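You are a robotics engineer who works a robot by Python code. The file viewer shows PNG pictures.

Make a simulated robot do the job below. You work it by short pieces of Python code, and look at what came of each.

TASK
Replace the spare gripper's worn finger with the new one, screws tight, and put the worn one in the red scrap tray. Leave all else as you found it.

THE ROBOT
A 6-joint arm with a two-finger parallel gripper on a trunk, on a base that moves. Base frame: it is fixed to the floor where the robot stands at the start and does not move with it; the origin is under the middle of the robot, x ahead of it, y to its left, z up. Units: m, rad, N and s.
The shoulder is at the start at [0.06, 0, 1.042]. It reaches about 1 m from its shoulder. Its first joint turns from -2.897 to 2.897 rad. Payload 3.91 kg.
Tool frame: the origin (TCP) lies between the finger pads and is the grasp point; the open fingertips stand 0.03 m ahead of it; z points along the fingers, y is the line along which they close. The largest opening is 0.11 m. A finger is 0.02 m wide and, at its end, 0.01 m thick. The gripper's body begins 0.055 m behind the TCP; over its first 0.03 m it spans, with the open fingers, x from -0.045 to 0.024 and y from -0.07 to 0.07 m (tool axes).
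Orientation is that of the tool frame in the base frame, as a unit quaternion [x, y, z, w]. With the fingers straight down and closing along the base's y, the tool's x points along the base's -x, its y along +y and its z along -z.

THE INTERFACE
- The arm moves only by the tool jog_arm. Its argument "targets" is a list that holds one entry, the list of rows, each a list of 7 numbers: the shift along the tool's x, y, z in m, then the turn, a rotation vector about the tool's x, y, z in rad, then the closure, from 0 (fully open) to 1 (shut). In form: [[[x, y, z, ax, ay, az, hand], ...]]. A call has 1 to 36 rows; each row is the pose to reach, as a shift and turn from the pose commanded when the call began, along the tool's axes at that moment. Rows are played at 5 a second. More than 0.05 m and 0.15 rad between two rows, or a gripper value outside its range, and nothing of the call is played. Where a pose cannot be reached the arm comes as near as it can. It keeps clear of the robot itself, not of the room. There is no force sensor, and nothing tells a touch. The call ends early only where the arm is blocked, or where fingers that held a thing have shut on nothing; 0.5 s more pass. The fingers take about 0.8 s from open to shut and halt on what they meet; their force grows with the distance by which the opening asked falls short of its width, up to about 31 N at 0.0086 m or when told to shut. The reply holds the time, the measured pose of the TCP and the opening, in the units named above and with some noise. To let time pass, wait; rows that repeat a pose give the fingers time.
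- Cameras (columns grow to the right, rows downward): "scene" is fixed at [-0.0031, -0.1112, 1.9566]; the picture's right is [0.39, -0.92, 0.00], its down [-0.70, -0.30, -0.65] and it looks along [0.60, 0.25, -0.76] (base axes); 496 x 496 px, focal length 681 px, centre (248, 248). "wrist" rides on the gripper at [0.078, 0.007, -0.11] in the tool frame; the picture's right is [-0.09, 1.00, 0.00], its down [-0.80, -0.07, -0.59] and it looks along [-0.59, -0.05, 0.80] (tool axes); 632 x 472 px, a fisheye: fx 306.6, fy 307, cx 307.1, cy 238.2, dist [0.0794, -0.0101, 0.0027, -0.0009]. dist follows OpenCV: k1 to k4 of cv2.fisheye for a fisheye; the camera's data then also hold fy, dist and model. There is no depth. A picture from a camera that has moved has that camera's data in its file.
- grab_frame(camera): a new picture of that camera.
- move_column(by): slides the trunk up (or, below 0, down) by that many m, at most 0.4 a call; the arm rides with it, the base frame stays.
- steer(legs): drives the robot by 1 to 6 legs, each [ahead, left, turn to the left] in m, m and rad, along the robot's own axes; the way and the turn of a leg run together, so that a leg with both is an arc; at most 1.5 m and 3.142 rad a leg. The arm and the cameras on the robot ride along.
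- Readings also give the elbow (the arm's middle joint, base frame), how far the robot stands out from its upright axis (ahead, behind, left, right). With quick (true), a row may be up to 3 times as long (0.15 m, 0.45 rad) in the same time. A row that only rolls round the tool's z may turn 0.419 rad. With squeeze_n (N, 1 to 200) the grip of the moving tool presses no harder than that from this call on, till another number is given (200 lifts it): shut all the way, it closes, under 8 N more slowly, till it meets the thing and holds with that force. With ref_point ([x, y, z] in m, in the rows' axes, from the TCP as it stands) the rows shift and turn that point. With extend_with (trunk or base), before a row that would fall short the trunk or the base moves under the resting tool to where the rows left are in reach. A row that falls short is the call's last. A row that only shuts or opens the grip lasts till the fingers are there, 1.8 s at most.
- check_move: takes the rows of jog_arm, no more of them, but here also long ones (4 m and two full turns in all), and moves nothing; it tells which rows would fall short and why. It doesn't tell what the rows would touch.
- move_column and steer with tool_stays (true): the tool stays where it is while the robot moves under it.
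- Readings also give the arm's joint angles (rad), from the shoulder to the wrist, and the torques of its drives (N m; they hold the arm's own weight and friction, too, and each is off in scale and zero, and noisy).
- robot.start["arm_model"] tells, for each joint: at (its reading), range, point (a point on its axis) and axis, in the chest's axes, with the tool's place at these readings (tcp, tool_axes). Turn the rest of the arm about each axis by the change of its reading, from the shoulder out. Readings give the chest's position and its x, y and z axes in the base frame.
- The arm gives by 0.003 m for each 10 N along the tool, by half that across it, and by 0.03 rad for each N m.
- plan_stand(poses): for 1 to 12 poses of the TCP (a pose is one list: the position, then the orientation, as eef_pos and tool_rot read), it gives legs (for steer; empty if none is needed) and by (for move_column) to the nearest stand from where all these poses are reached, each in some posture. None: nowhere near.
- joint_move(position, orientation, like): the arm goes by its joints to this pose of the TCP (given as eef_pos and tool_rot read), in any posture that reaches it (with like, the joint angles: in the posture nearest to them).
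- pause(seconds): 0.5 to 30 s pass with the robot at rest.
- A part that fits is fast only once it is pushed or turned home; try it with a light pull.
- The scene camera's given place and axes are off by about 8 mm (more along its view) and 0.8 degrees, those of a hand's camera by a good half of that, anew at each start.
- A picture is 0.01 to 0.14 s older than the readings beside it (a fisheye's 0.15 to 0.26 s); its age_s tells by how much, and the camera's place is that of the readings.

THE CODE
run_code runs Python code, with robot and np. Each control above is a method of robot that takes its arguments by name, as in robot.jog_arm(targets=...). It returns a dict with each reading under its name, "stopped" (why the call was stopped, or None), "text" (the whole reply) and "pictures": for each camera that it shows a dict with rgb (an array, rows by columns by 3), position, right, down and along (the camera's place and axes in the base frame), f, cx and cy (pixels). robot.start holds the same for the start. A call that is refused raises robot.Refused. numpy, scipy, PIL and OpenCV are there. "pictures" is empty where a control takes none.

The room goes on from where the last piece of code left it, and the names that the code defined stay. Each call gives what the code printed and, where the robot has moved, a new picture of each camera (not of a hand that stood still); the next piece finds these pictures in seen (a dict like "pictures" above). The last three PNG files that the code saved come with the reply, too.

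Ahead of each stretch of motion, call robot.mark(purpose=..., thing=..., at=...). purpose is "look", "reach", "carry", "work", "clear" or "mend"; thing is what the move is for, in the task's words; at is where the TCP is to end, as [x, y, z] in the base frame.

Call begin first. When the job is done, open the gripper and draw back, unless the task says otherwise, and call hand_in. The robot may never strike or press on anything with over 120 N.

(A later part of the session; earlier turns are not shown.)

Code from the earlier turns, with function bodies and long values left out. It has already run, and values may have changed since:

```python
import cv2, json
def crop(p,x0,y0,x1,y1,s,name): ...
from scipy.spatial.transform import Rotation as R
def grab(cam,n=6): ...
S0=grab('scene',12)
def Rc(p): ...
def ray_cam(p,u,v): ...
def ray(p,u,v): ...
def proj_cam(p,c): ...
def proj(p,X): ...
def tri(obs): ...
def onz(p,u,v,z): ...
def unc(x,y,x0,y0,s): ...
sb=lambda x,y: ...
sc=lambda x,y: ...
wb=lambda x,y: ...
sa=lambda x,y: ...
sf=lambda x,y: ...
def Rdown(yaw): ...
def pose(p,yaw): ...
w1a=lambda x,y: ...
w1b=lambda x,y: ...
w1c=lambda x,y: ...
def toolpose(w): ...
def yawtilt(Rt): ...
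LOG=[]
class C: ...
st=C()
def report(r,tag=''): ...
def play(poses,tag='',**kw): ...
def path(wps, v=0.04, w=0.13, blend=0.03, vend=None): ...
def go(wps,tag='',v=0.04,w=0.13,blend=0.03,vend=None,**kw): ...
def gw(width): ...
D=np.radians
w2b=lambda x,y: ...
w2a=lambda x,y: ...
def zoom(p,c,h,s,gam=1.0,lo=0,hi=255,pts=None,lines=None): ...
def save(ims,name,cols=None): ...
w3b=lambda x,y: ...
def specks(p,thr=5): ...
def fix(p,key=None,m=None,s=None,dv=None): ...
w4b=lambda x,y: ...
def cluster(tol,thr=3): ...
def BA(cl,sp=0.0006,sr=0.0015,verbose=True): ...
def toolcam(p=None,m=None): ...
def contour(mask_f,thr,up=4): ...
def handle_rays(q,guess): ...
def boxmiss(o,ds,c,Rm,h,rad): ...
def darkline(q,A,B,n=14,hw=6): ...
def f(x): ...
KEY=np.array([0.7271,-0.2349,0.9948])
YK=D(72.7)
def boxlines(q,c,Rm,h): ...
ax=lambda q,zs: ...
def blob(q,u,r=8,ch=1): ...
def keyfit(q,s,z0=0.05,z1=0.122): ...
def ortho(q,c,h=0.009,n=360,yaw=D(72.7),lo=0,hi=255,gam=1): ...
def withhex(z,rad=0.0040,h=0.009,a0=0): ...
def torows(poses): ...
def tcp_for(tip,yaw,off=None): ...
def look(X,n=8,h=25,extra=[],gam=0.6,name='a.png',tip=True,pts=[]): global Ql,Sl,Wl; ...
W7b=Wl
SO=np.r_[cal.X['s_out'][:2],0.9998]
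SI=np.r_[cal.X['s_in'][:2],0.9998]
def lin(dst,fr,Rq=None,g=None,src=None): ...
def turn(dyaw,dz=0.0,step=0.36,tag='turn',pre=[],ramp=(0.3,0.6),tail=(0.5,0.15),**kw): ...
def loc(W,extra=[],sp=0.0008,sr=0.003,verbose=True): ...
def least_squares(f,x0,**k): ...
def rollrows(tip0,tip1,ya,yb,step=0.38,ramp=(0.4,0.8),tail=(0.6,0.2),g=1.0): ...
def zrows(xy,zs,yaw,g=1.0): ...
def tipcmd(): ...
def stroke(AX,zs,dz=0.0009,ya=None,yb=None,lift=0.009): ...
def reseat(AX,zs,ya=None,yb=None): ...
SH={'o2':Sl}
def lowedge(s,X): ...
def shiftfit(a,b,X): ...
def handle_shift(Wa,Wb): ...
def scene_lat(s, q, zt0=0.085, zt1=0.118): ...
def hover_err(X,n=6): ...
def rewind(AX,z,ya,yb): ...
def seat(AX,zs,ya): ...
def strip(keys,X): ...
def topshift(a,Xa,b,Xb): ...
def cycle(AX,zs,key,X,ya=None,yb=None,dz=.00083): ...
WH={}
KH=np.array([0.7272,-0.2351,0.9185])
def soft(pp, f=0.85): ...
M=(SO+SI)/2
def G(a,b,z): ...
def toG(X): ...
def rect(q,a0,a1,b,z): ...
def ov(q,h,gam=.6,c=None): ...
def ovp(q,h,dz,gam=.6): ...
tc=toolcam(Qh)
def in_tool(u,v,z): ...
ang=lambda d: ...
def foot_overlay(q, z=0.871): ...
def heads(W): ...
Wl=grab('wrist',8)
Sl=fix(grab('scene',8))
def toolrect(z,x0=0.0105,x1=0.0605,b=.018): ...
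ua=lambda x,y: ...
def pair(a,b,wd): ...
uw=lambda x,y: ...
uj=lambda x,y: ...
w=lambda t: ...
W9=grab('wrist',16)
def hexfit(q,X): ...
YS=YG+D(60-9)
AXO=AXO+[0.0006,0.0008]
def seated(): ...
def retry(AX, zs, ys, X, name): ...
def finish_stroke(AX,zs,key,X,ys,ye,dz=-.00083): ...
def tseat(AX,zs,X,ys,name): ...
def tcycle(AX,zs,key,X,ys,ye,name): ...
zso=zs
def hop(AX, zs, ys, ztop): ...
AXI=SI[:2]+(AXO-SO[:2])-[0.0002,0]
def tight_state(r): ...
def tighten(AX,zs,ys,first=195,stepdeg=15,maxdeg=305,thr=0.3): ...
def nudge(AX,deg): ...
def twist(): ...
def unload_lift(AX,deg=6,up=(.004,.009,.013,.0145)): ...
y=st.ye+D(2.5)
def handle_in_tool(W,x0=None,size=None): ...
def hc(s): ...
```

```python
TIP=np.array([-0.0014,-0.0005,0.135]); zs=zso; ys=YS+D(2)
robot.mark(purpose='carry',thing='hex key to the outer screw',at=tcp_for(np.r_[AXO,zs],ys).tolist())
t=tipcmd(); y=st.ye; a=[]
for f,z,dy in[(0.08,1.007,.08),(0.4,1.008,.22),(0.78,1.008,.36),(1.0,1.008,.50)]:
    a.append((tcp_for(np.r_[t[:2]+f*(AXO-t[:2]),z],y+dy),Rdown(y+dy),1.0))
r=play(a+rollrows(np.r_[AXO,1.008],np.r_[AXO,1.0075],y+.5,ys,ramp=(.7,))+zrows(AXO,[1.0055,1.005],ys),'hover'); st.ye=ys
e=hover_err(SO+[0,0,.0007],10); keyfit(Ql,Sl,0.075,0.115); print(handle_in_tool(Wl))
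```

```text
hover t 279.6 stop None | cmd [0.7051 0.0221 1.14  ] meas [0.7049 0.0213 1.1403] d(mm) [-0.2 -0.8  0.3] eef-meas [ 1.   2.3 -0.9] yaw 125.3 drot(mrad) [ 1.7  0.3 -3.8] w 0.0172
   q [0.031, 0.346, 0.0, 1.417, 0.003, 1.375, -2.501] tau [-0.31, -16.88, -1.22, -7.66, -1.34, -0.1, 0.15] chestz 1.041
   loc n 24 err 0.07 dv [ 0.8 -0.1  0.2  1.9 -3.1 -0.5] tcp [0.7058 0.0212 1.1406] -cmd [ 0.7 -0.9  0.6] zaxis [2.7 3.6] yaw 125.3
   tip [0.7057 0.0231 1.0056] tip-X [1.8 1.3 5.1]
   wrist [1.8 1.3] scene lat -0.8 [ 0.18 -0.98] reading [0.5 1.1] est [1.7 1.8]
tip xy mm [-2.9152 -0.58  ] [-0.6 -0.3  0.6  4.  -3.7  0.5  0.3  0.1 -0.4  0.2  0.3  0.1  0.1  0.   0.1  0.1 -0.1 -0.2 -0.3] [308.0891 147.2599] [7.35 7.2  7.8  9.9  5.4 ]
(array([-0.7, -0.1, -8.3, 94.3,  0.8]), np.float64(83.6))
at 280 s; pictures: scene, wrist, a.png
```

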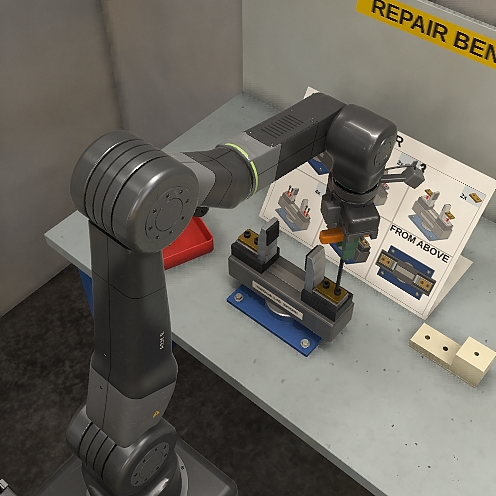

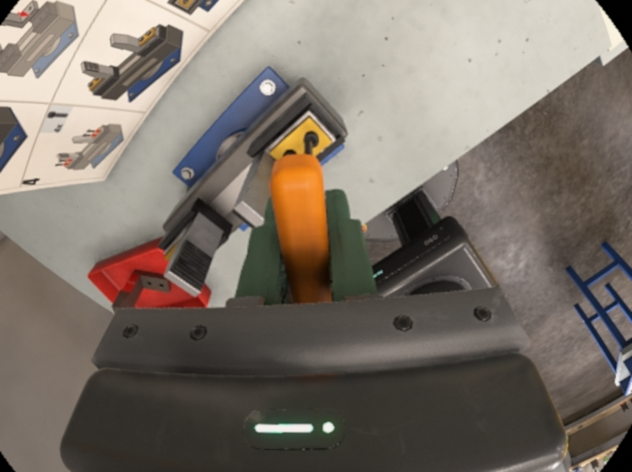

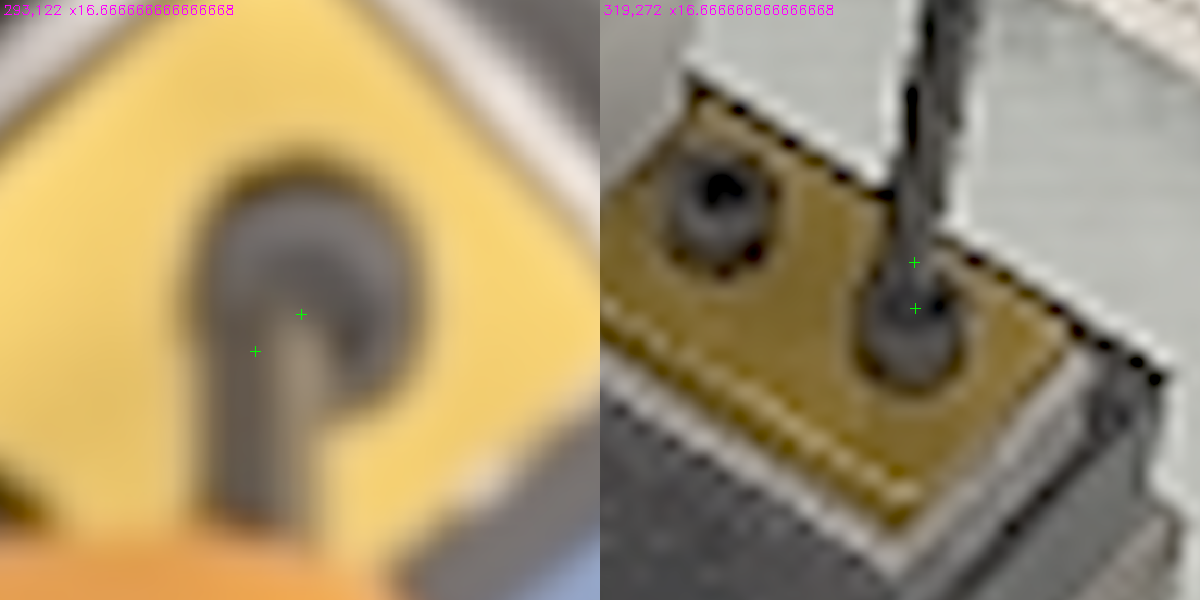

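```python
AXO=AXO-[0.0012,0.0012]
robot.mark(purpose='work',thing='outer screw (tighten)',at=tcp_for(np.r_[AXO,zs],ys).tolist())
r=play(zrows(AXO,zs+np.array([.0085,.0065,.004,.0015,0]),ys),'seat'); retry(AXO,zs,ys,SO,'outer screw')
robot.mark(purpose='work',thing='outer screw (tighten)',at=tcp_for(np.r_[AXO,zs-.0007],ys).tolist())
look(SO,6,h=18)
```

```text
seat t 280.8 stop None | cmd [0.7039 0.0209 1.1304] meas [0.7036 0.0208 1.1321] d(mm) [-0.3 -0.1  1.7] eef-meas [ 0.4  0.8 -1.8] yaw 125.3 drot(mrad) [ 2.2 -3.5 -3.8] w 0.0172
   q [0.035, 0.351, 0.0, 1.436, 0.003, 1.351, -2.505] tau [-0.2, -16.39, -0.77, -6.87, -1.11, 0.06, 0.05] chestz 1.041
   loc n 22 err 0.08 dv [ 0.2 -0.8  1.8 -0.8  0.2 -1.2] tcp [0.7039 0.0199 1.1339] -cmd [-0.  -0.9  3.5] zaxis [3.3 1.4] yaw 125.2
   tip [0.7039 0.0216 0.9989] tip-X [-0.  -0.3 -0.9]
at 281 s; pictures: scene, wrist, a.png
```

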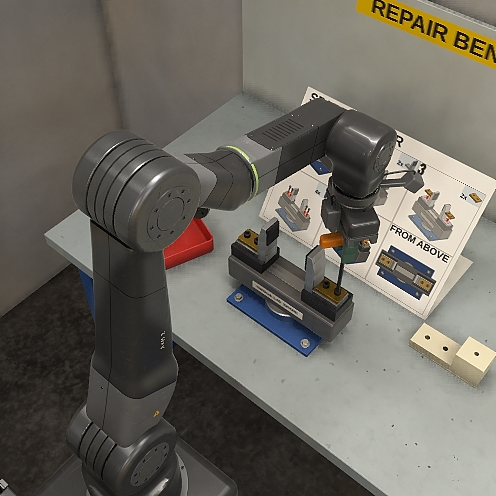

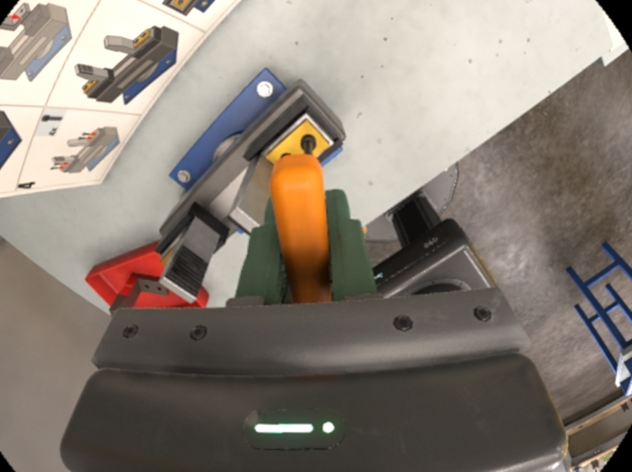

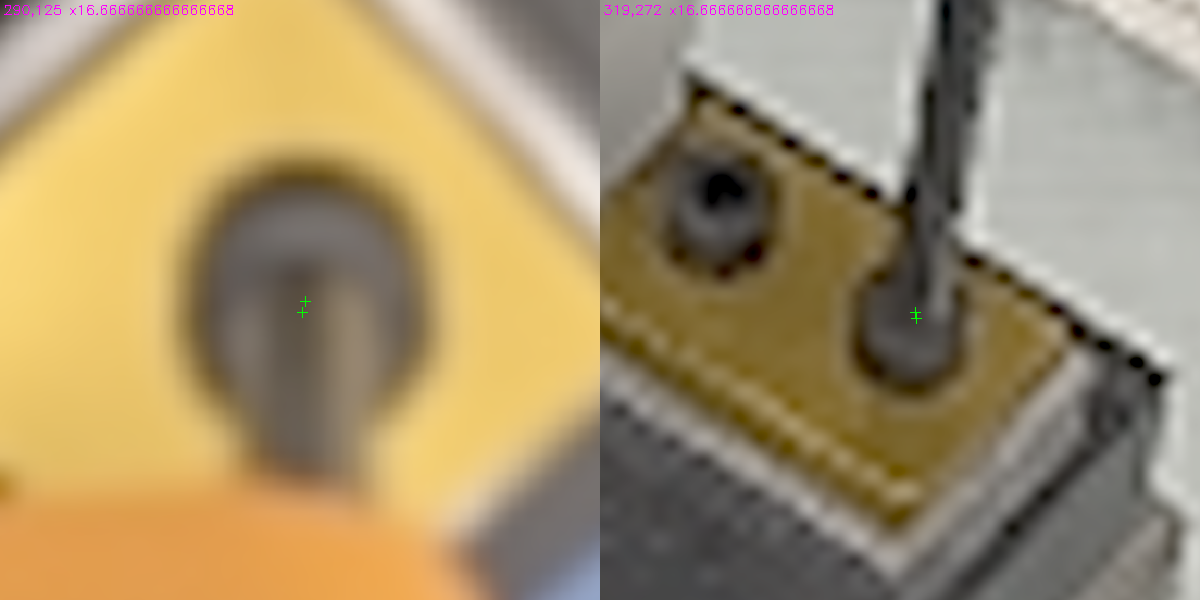

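```python
y=ys-D(262)
for step in(0.38,0.25,0.145):
    try: r=play(rollrows(np.r_[AXO,zs-.0002],np.r_[AXO,zs-.001],ys,y,step=step,tail=(.7,.5,.3)),'run'); break
    except robot.Refused as ex: print(ex)
st.ye=y; print(np.round(tight_state(r),4),twist())
for i in range(4):
    s=tight_state(r)
    if s[0]>0.92 or s[2]>0.0186 or r['stopped']: break
    r=nudge(AXO,12); s=tight_state(r); print('   turned',round(np.degrees(ys-st.ye)),np.round(s,4),twist())
```

```text
run t 284.1 stop None | cmd [0.7049 0.0229 1.1294] meas [0.7045 0.0228 1.1307] d(mm) [-0.4 -0.1  1.3] eef-meas [0.6 0.3 0.8] yaw -136.6 drot(mrad) [-0.9 -3.  -1.4] w 0.0172
   q [0.028, 0.353, 0.0, 1.438, 0.0, 1.349, 2.072] tau [-0.78, -14.27, -0.85, -6.32, -0.96, 0.19, 0.27] chestz 1.041
[ 0.2    -0.0014  0.0172] [-0.93  0.69]
nudge t 284.8 stop None | cmd [0.705  0.0226 1.1293] meas [0.705 0.022 1.131] d(mm) [ 0.1 -0.6  1.7] eef-meas [0.2 1.  0.5] yaw -147.9 drot(mrad) [-2.4 -0.9 11. ] w 0.0172
   q [0.028, 0.353, 0.0, 1.438, -0.002, 1.349, 2.271] tau [-0.75, -14.95, -1.12, -5.8, -0.92, -0.18, 0.5] chestz 1.041
   turned 274 [0.43   0.011  0.0172] [-0.61  0.53]
nudge t 285.5 stop None | cmd [0.705  0.0223 1.1293] meas [0.7028 0.0214 1.1311] d(mm) [-2.2 -0.9  1.8] eef-meas [ 2.1  1.9 -0.2] yaw -159.6 drot(mrad) [ 0.5 -2.4 15.3] w 0.0172
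   q [0.03, 0.353, 0.0, 1.436, 0.002, 1.349, 2.47] tau [-0.27, -14.33, -1.01, -6.7, -1.27, 0.0, 0.69] chestz 1.041
   turned 286 [0.62   0.0153 0.0172] [-0.29 -0.02]
nudge t 286.2 stop None | cmd [0.705  0.022  1.1293] meas [0.705  0.0213 1.1311] d(mm) [ 0.1 -0.6  1.8] eef-meas [-0.   1.9 -0.2] yaw -171.1 drot(mrad) [-2.4 -2.6 24.9] w 0.0175
   q [0.03, 0.353, 0.0, 1.438, 0.0, 1.349, 2.672] tau [-0.2, -13.9, -1.06, -6.29, -0.5, 0.01, 0.9] chestz 1.041
   turned 298 [0.83   0.0249 0.0175] [-0.28 -0.91]
nudge t 286.9 stop None | cmd [0.7049 0.0217 1.1292] meas [0.7043 0.0227 1.1307] d(mm) [-0.5  1.   1.4] eef-meas [0.5 0.3 0.1] yaw 177.2 drot(mrad) [-1.5 -0.  29. ] w 0.0191
   q [0.031, 0.353, 0.0, 1.436, 0.002, 1.349, 2.876] tau [1.35, -15.01, -0.63, -5.9, -0.79, -0.31, 0.95] chestz 1.041
   turned 310 [0.88   0.029  0.0191] [ 0.11 -6.24]
at 287 s; pictures: scene, wrist
```

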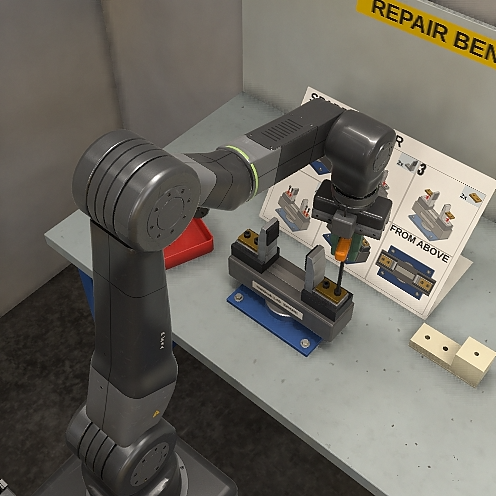

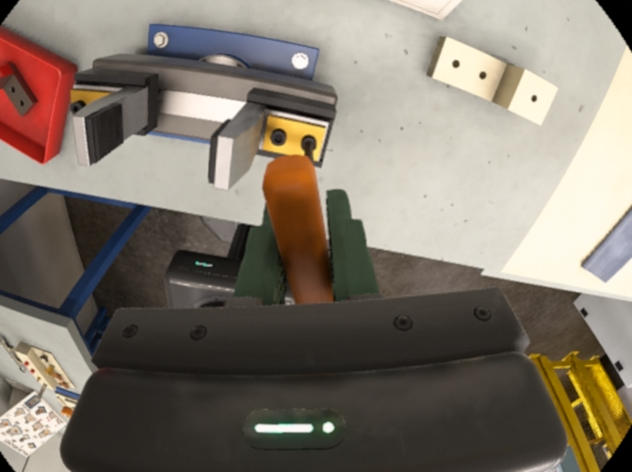

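```python
t=tipcmd(); y=st.ye+D(8.5)
r=play([(tcp_for(np.r_[AXO,t[2]+.0005],y),Rdown(y),1.0)],'ease'); st.ye=y
s=tight_state(r); print(s); assert abs(s[0])<0.15
robot.mark(purpose='carry',thing='hex key back to its holder',at=(KEY+[0,0,.004]).tolist())
r=play(zrows(AXO,t[2]+np.array([.004,.009,.012]),y),'lift')
assert abs(st.mp[2]-st.p[2])<0.003
look(SO,8); Wf=Ql
T=tcp_for(KH+[0,0,0.008],YK)+[-0.0003,0.0006,0]
pp=soft(path([(st.p+[0.001,-0.012,0.018],Rdown(y+D(22)),1),([0.712,-0.08,1.15],Rdown(y+D(110)),1),(T+[0,0,0.035],Rdown(YK-D(4)),1),(T,Rdown(YK),1)],w=0.148,blend=0.05,vend=0.25))
print(len(pp))
if len(pp)>36: play(pp[:len(pp)-36],'x'); pp=pp[-36:]
r=play(pp,'overhole'); e=hover_err(KH,10); keyfit(Ql,Sl,0.08,0.122)
```

```text
ease t 287.4 stop None | cmd [0.7049 0.0219 1.1297] meas [0.7032 0.022  1.1303] d(mm) [-1.8  0.1  0.6] eef-meas [2.  1.3 0.5] yaw -176.0 drot(mrad) [-2.2  0.4  0.8] w 0.0175
   q [0.028, 0.353, 0.0, 1.436, 0.0, 1.351, 2.759] tau [-0.93, -15.26, -0.97, -6.91, -1.08, 0.07, 0.08] chestz 1.041
(0.009999999999999995, np.float64(0.0007938009090846546), 0.0175)
lift t 288.6 stop None | cmd [0.7049 0.0219 1.1412] meas [0.7058 0.0216 1.1417] d(mm) [ 0.9 -0.3  0.4] eef-meas [ 1.4  3.2 -1. ] yaw -176.1 drot(mrad) [-0.9 -0.1 -2. ] w 0.0172
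   q [0.028, 0.346, 0.0, 1.412, 0.0, 1.382, 2.763] tau [-0.33, -15.85, -0.92, -7.43, -1.3, -0.02, 0.07] chestz 1.0411
   loc n 36 err 0.10 dv [ 1.3  1.1  1.4  0.5 -0.8  0.2] tcp [0.7071 0.0227 1.1431] -cmd [2.2 0.8 1.8] zaxis [ 0.9 -0.4] yaw -176.1
   tip [0.7058 0.023  1.0081] tip-X [1.9 1.2 8.3]
34
overhole t 296.3 stop None | cmd [ 0.726  -0.2357  1.0615] meas [ 0.725  -0.2367  1.0626] d(mm) [-1.  -1.   1.1] eef-meas [ 1.6  1.4 -0.7] yaw 72.6 drot(mrad) [ 1.8  3.9 -1.9] w 0.0172
   q [0.435, 0.792, 0.0, 0.951, 0.0, 1.398, -1.983] tau [-0.7, -26.72, -0.79, -7.49, -1.4, 0.0, 0.11] chestz 1.0413
   loc n 38 err 0.06 dv [ 0.8  0.3 -0.7  0.9 -2.3 -1.7] tcp [ 0.7257 -0.2364  1.0619] -cmd [-0.3 -0.7  0.4] zaxis [-1.6  2.7] yaw 72.5
   tip [ 0.7264 -0.2349  0.9269] tip-X [-0.8  0.2  8.4]
   wrist [-0.8  0.2] scene lat -1.0 [-0.16 -0.99] reading [-1.8 -0.2] est [-0.7  0.8]
tip xy mm [-3.0585 -0.1288] [ 0.3  0.   0.  -0.2 -0.   0.5  0.4  0.3  0.3  0.2  0.1  0.  -0.  -0.  -0.  -0.2 -0.3 -0.5 -0.4] [308.4641 147.2641] [8.1  7.95 7.65 7.5  7.35]
at 296 s; pictures: scene, wrist, a.png
```

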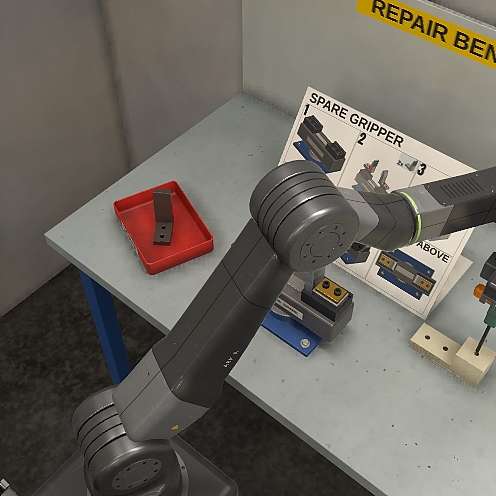

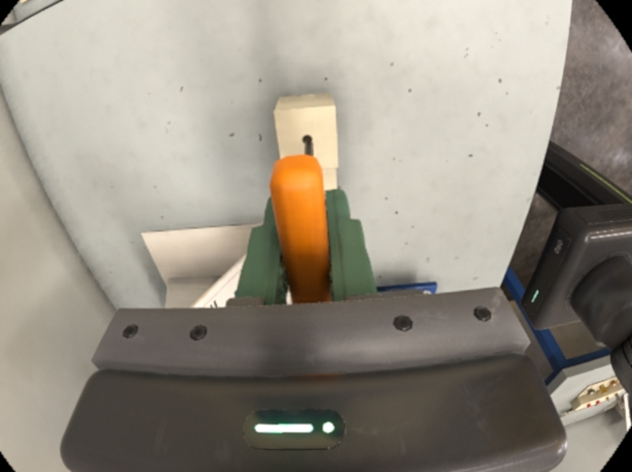

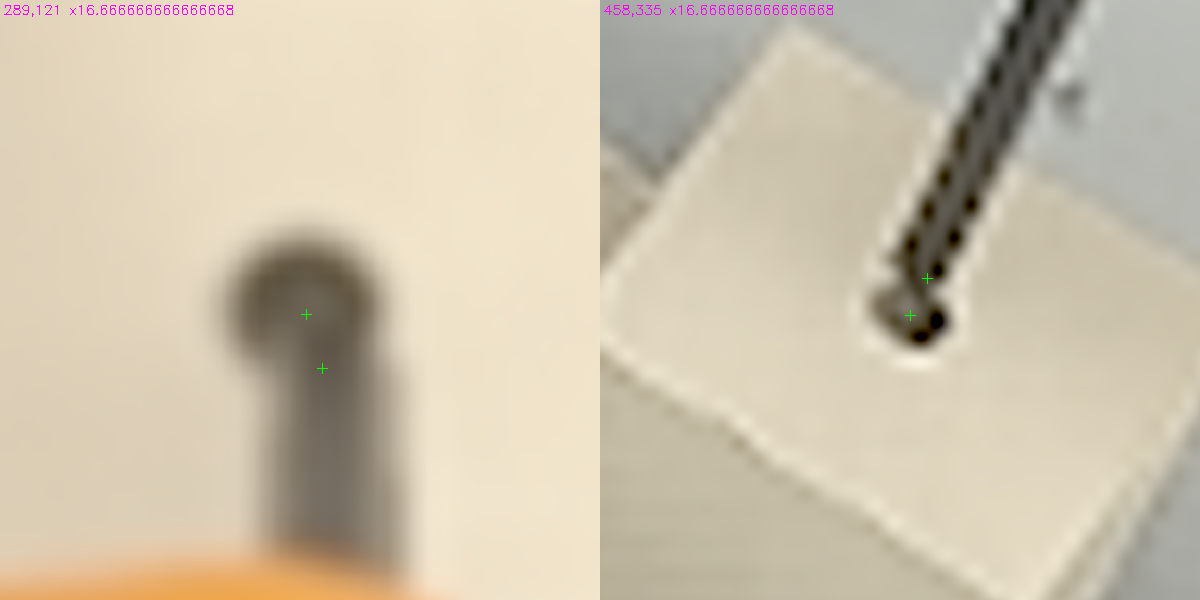

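```python
p0=st.p+[0.0007,-0.0012,0]
r=play([(p0+[0,0,-d],st.R,1) for d in(0.003,0.0065,0.0098,0.0125)],'start')
assert st.mp[2]-st.p[2]<0.0025,'not in'
r=play(lin(np.r_[p0[:2],0.9988],[.12,.32,.55,.76,.92,1]),'down')
W=grab('wrist',4); q=loc(W)
```

```text
start t 297.6 stop None | cmd [ 0.7267 -0.2369  1.049 ] meas [ 0.7267 -0.2369  1.0504] d(mm) [-0.1 -0.   1.4] eef-meas [ 0.7  0.5 -2.1] yaw 72.5 drot(mrad) [ 2.6  2.  -2.8] w 0.0172
   q [0.435, 0.805, 0.0, 0.965, 0.0, 1.374, -1.983] tau [-0.75, -26.95, -1.28, -7.68, -1.42, -0.06, 0.08] chestz 1.0413
down t 299.2 stop None | cmd [ 0.7267 -0.2369  0.9988] meas [ 0.7249 -0.2378  0.9998] d(mm) [-1.8 -0.9  1. ] eef-meas [ 2.1  2.4 -1.4] yaw 72.5 drot(mrad) [ 2.4  3.4 -4.3] w 0.0172
   q [0.436, 0.853, 0.0, 1.026, 0.0, 1.264, -1.984] tau [-0.31, -27.76, -1.02, -7.27, -1.26, -0.09, 0.01] chestz 1.0413
   loc n 34 err 0.07 dv [ 2.2  1.   0.4  0.4 -0.8  0.5] tcp [ 0.7271 -0.2368  1.0002] -cmd [0.4 0.1 1.4] zaxis [-2.6  2.8] yaw 72.5
at 299 s; pictures: scene, wrist
```

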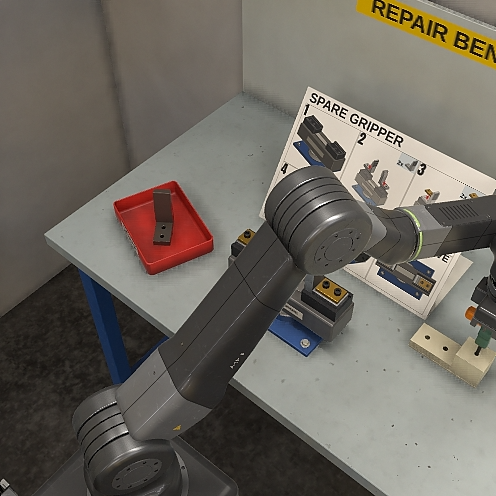

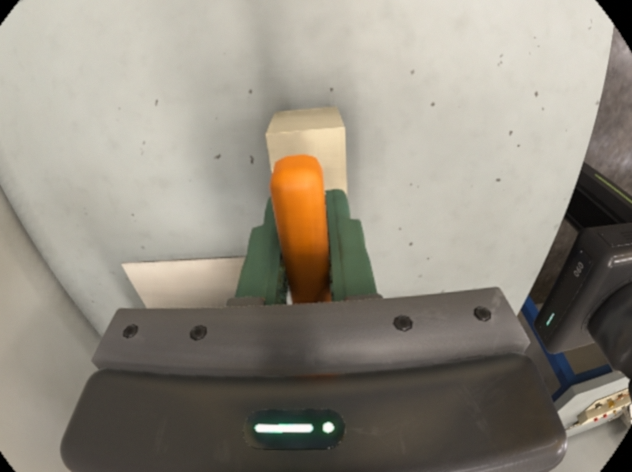

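```python
robot.mark(purpose='clear',thing='hex key',at=[0.60,-0.15,1.17])
r=play([(st.p,st.R,gw(0.045))],'release')
r=go([(st.p+[-0.001,0.002,0.085],Rdown(YK),gw(0.07)),([0.60,-0.15,1.17],Rdown(YK),0.0)],'back',blend=0.025)
SE=fix(grab('scene',12)); WE=grab('wrist',8)
c=proj(SE,G(0.09,0,.98))
save([zoom(S0,c,75,4.5,.8),zoom(SE,c,75,4.5,.8)],'a.png')
P=np.array([SO,SI])
save([zoom(S0,proj(SE,M),25,13,.7,pts=proj(SE,P)),zoom(SE,proj(SE,M),25,13,.7,pts=proj(SE,P))],'b.png')
print([topshift(S0,X,SE,X) for X in(SO,SI)])
save([S0['rgb'],SE['rgb'],np.clip(np.abs(S0['rgb'].astype(int)-SE['rgb'])*3,0,255).astype(np.uint8)],'c.png')
```

```text
release t 299.9 stop None | cmd [ 0.7267 -0.2369  0.9988] meas [ 0.7252 -0.2381  0.9998] d(mm) [-1.5 -1.3  1. ] eef-meas [ 2.   2.3 -1.3] yaw 72.5 drot(mrad) [ 3.6  3.9 -4.3] w 0.0453
   q [0.436, 0.855, 0.0, 1.025, 0.0, 1.265, -1.986] tau [-0.51, -26.58, -0.94, -7.19, -1.26, 0.01, 0.09] chestz 1.0413
back t 302.4 stop None | cmd [ 0.6  -0.15  1.17] meas [ 0.599  -0.1475  1.1705] d(mm) [-1.   2.5  0.5] eef-meas [0.7 0.9 1.2] yaw 72.5 drot(mrad) [ 3.5 -0.9 -3.5] w 0.1075
   q [0.471, 0.38, 0.0, 1.283, 0.003, 1.477, -2.019] tau [-0.78, -16.96, -0.93, -8.04, -1.31, 0.06, 0.13] chestz 1.0437
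[array([-0.13,  0.01,  1.06,  1.12]), array([-0.21,  0.11,  0.93,  4.  ])]
at 302 s; pictures: scene, wrist, a.png, b.png, c.png
```

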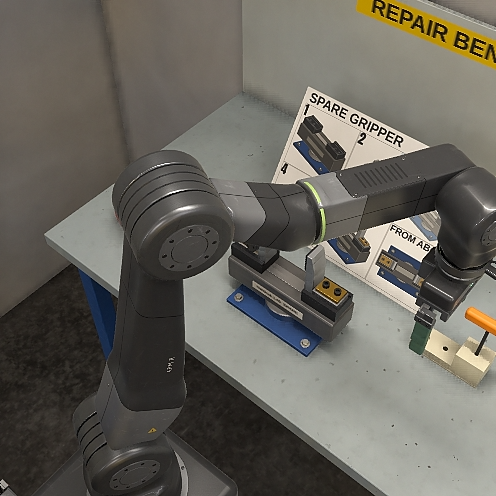

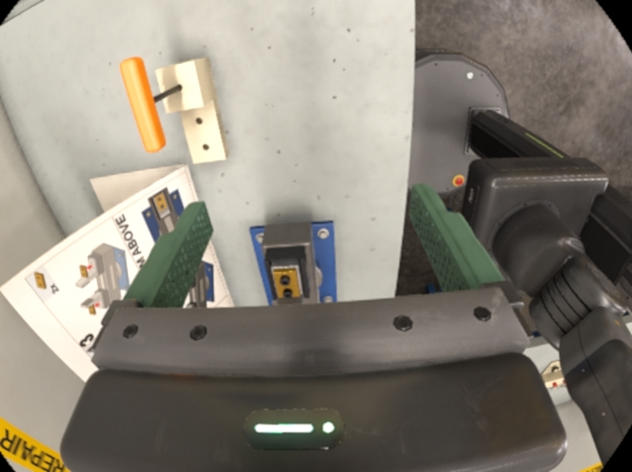

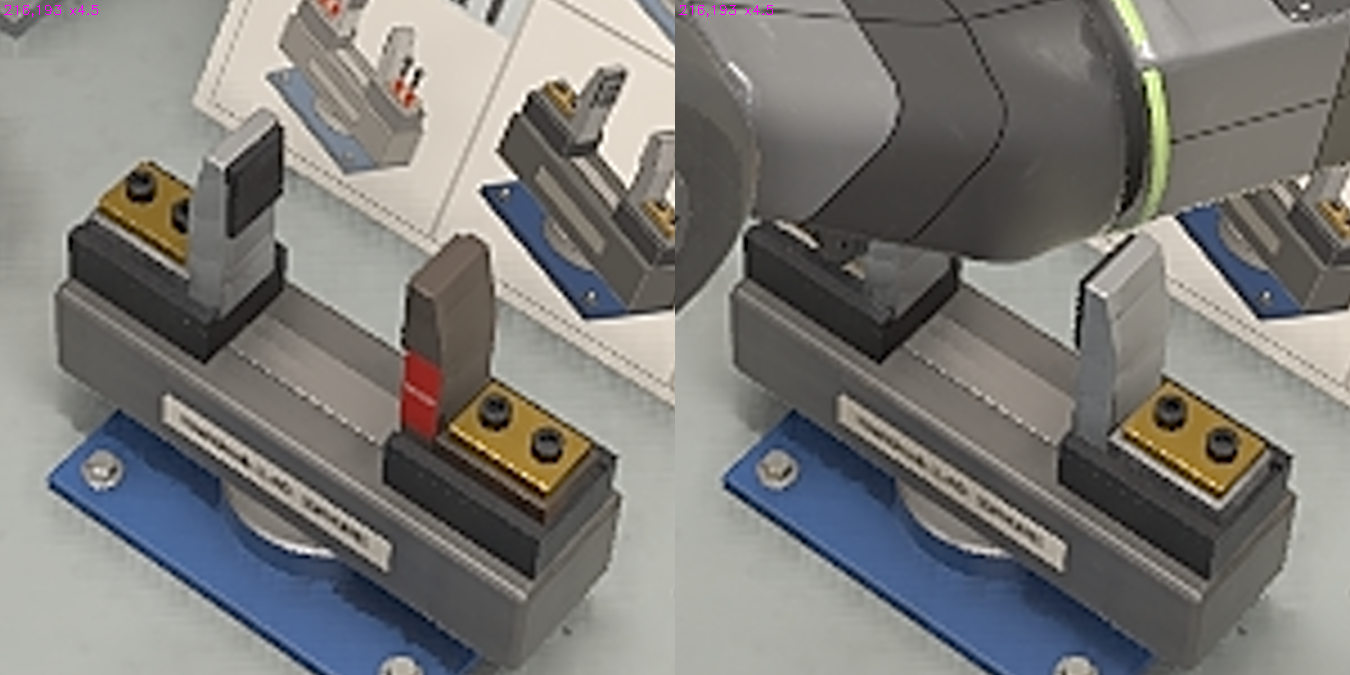

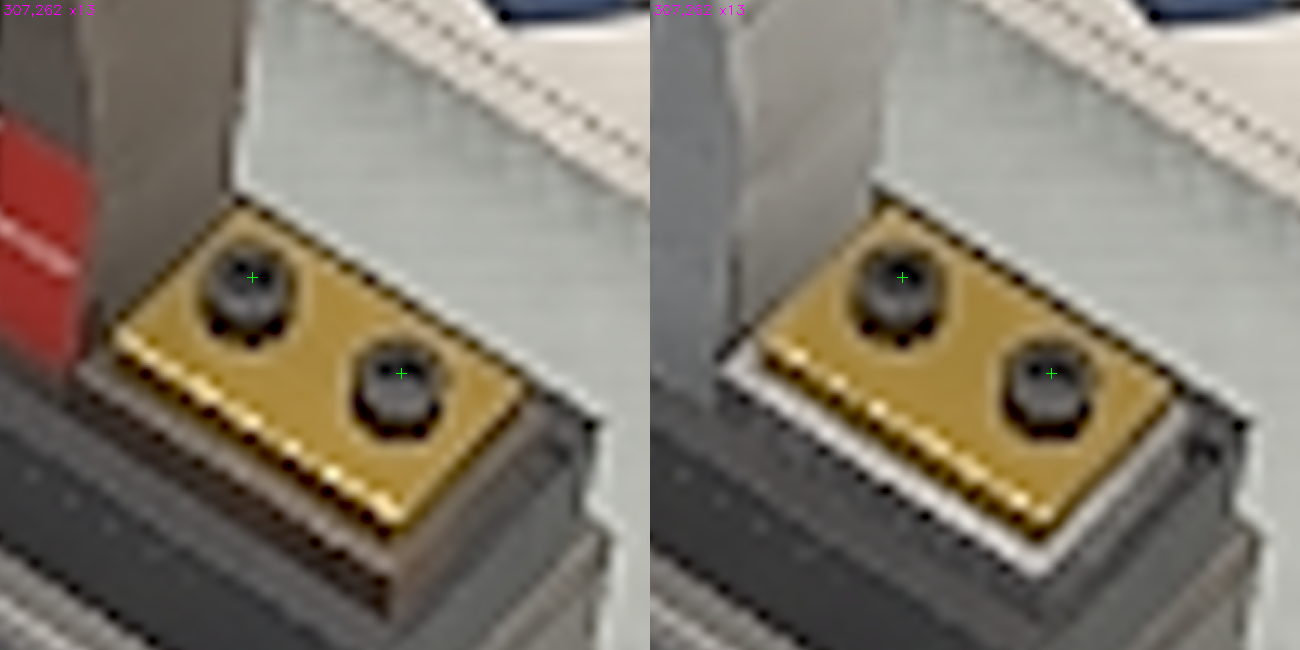

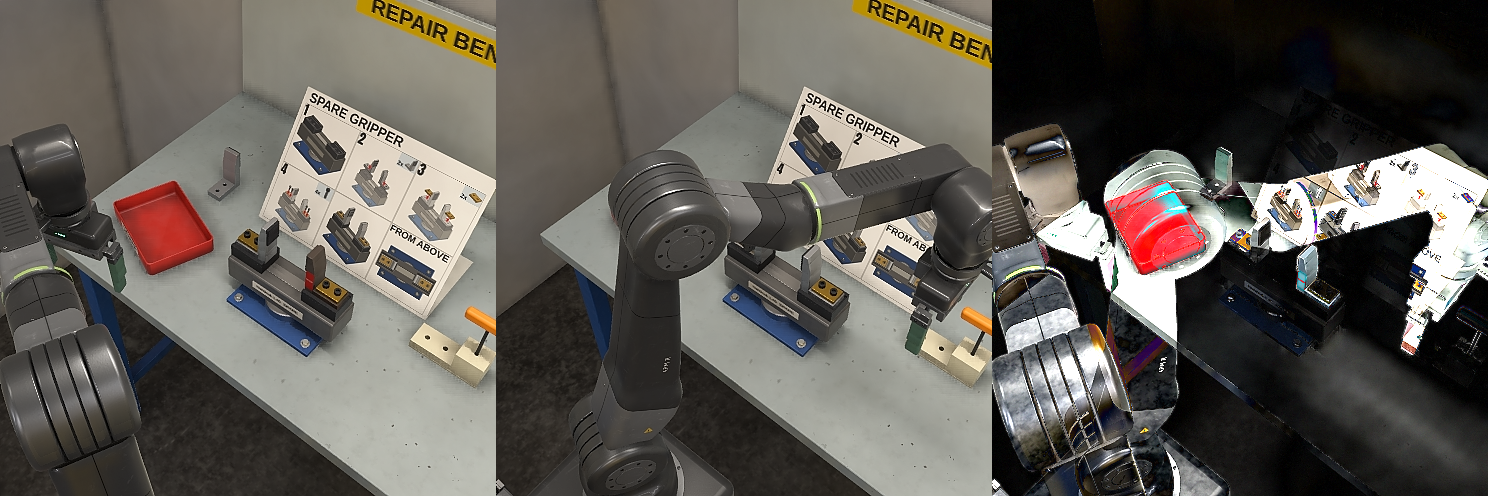

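Request:
hand_in()

```text
Handed in.
```

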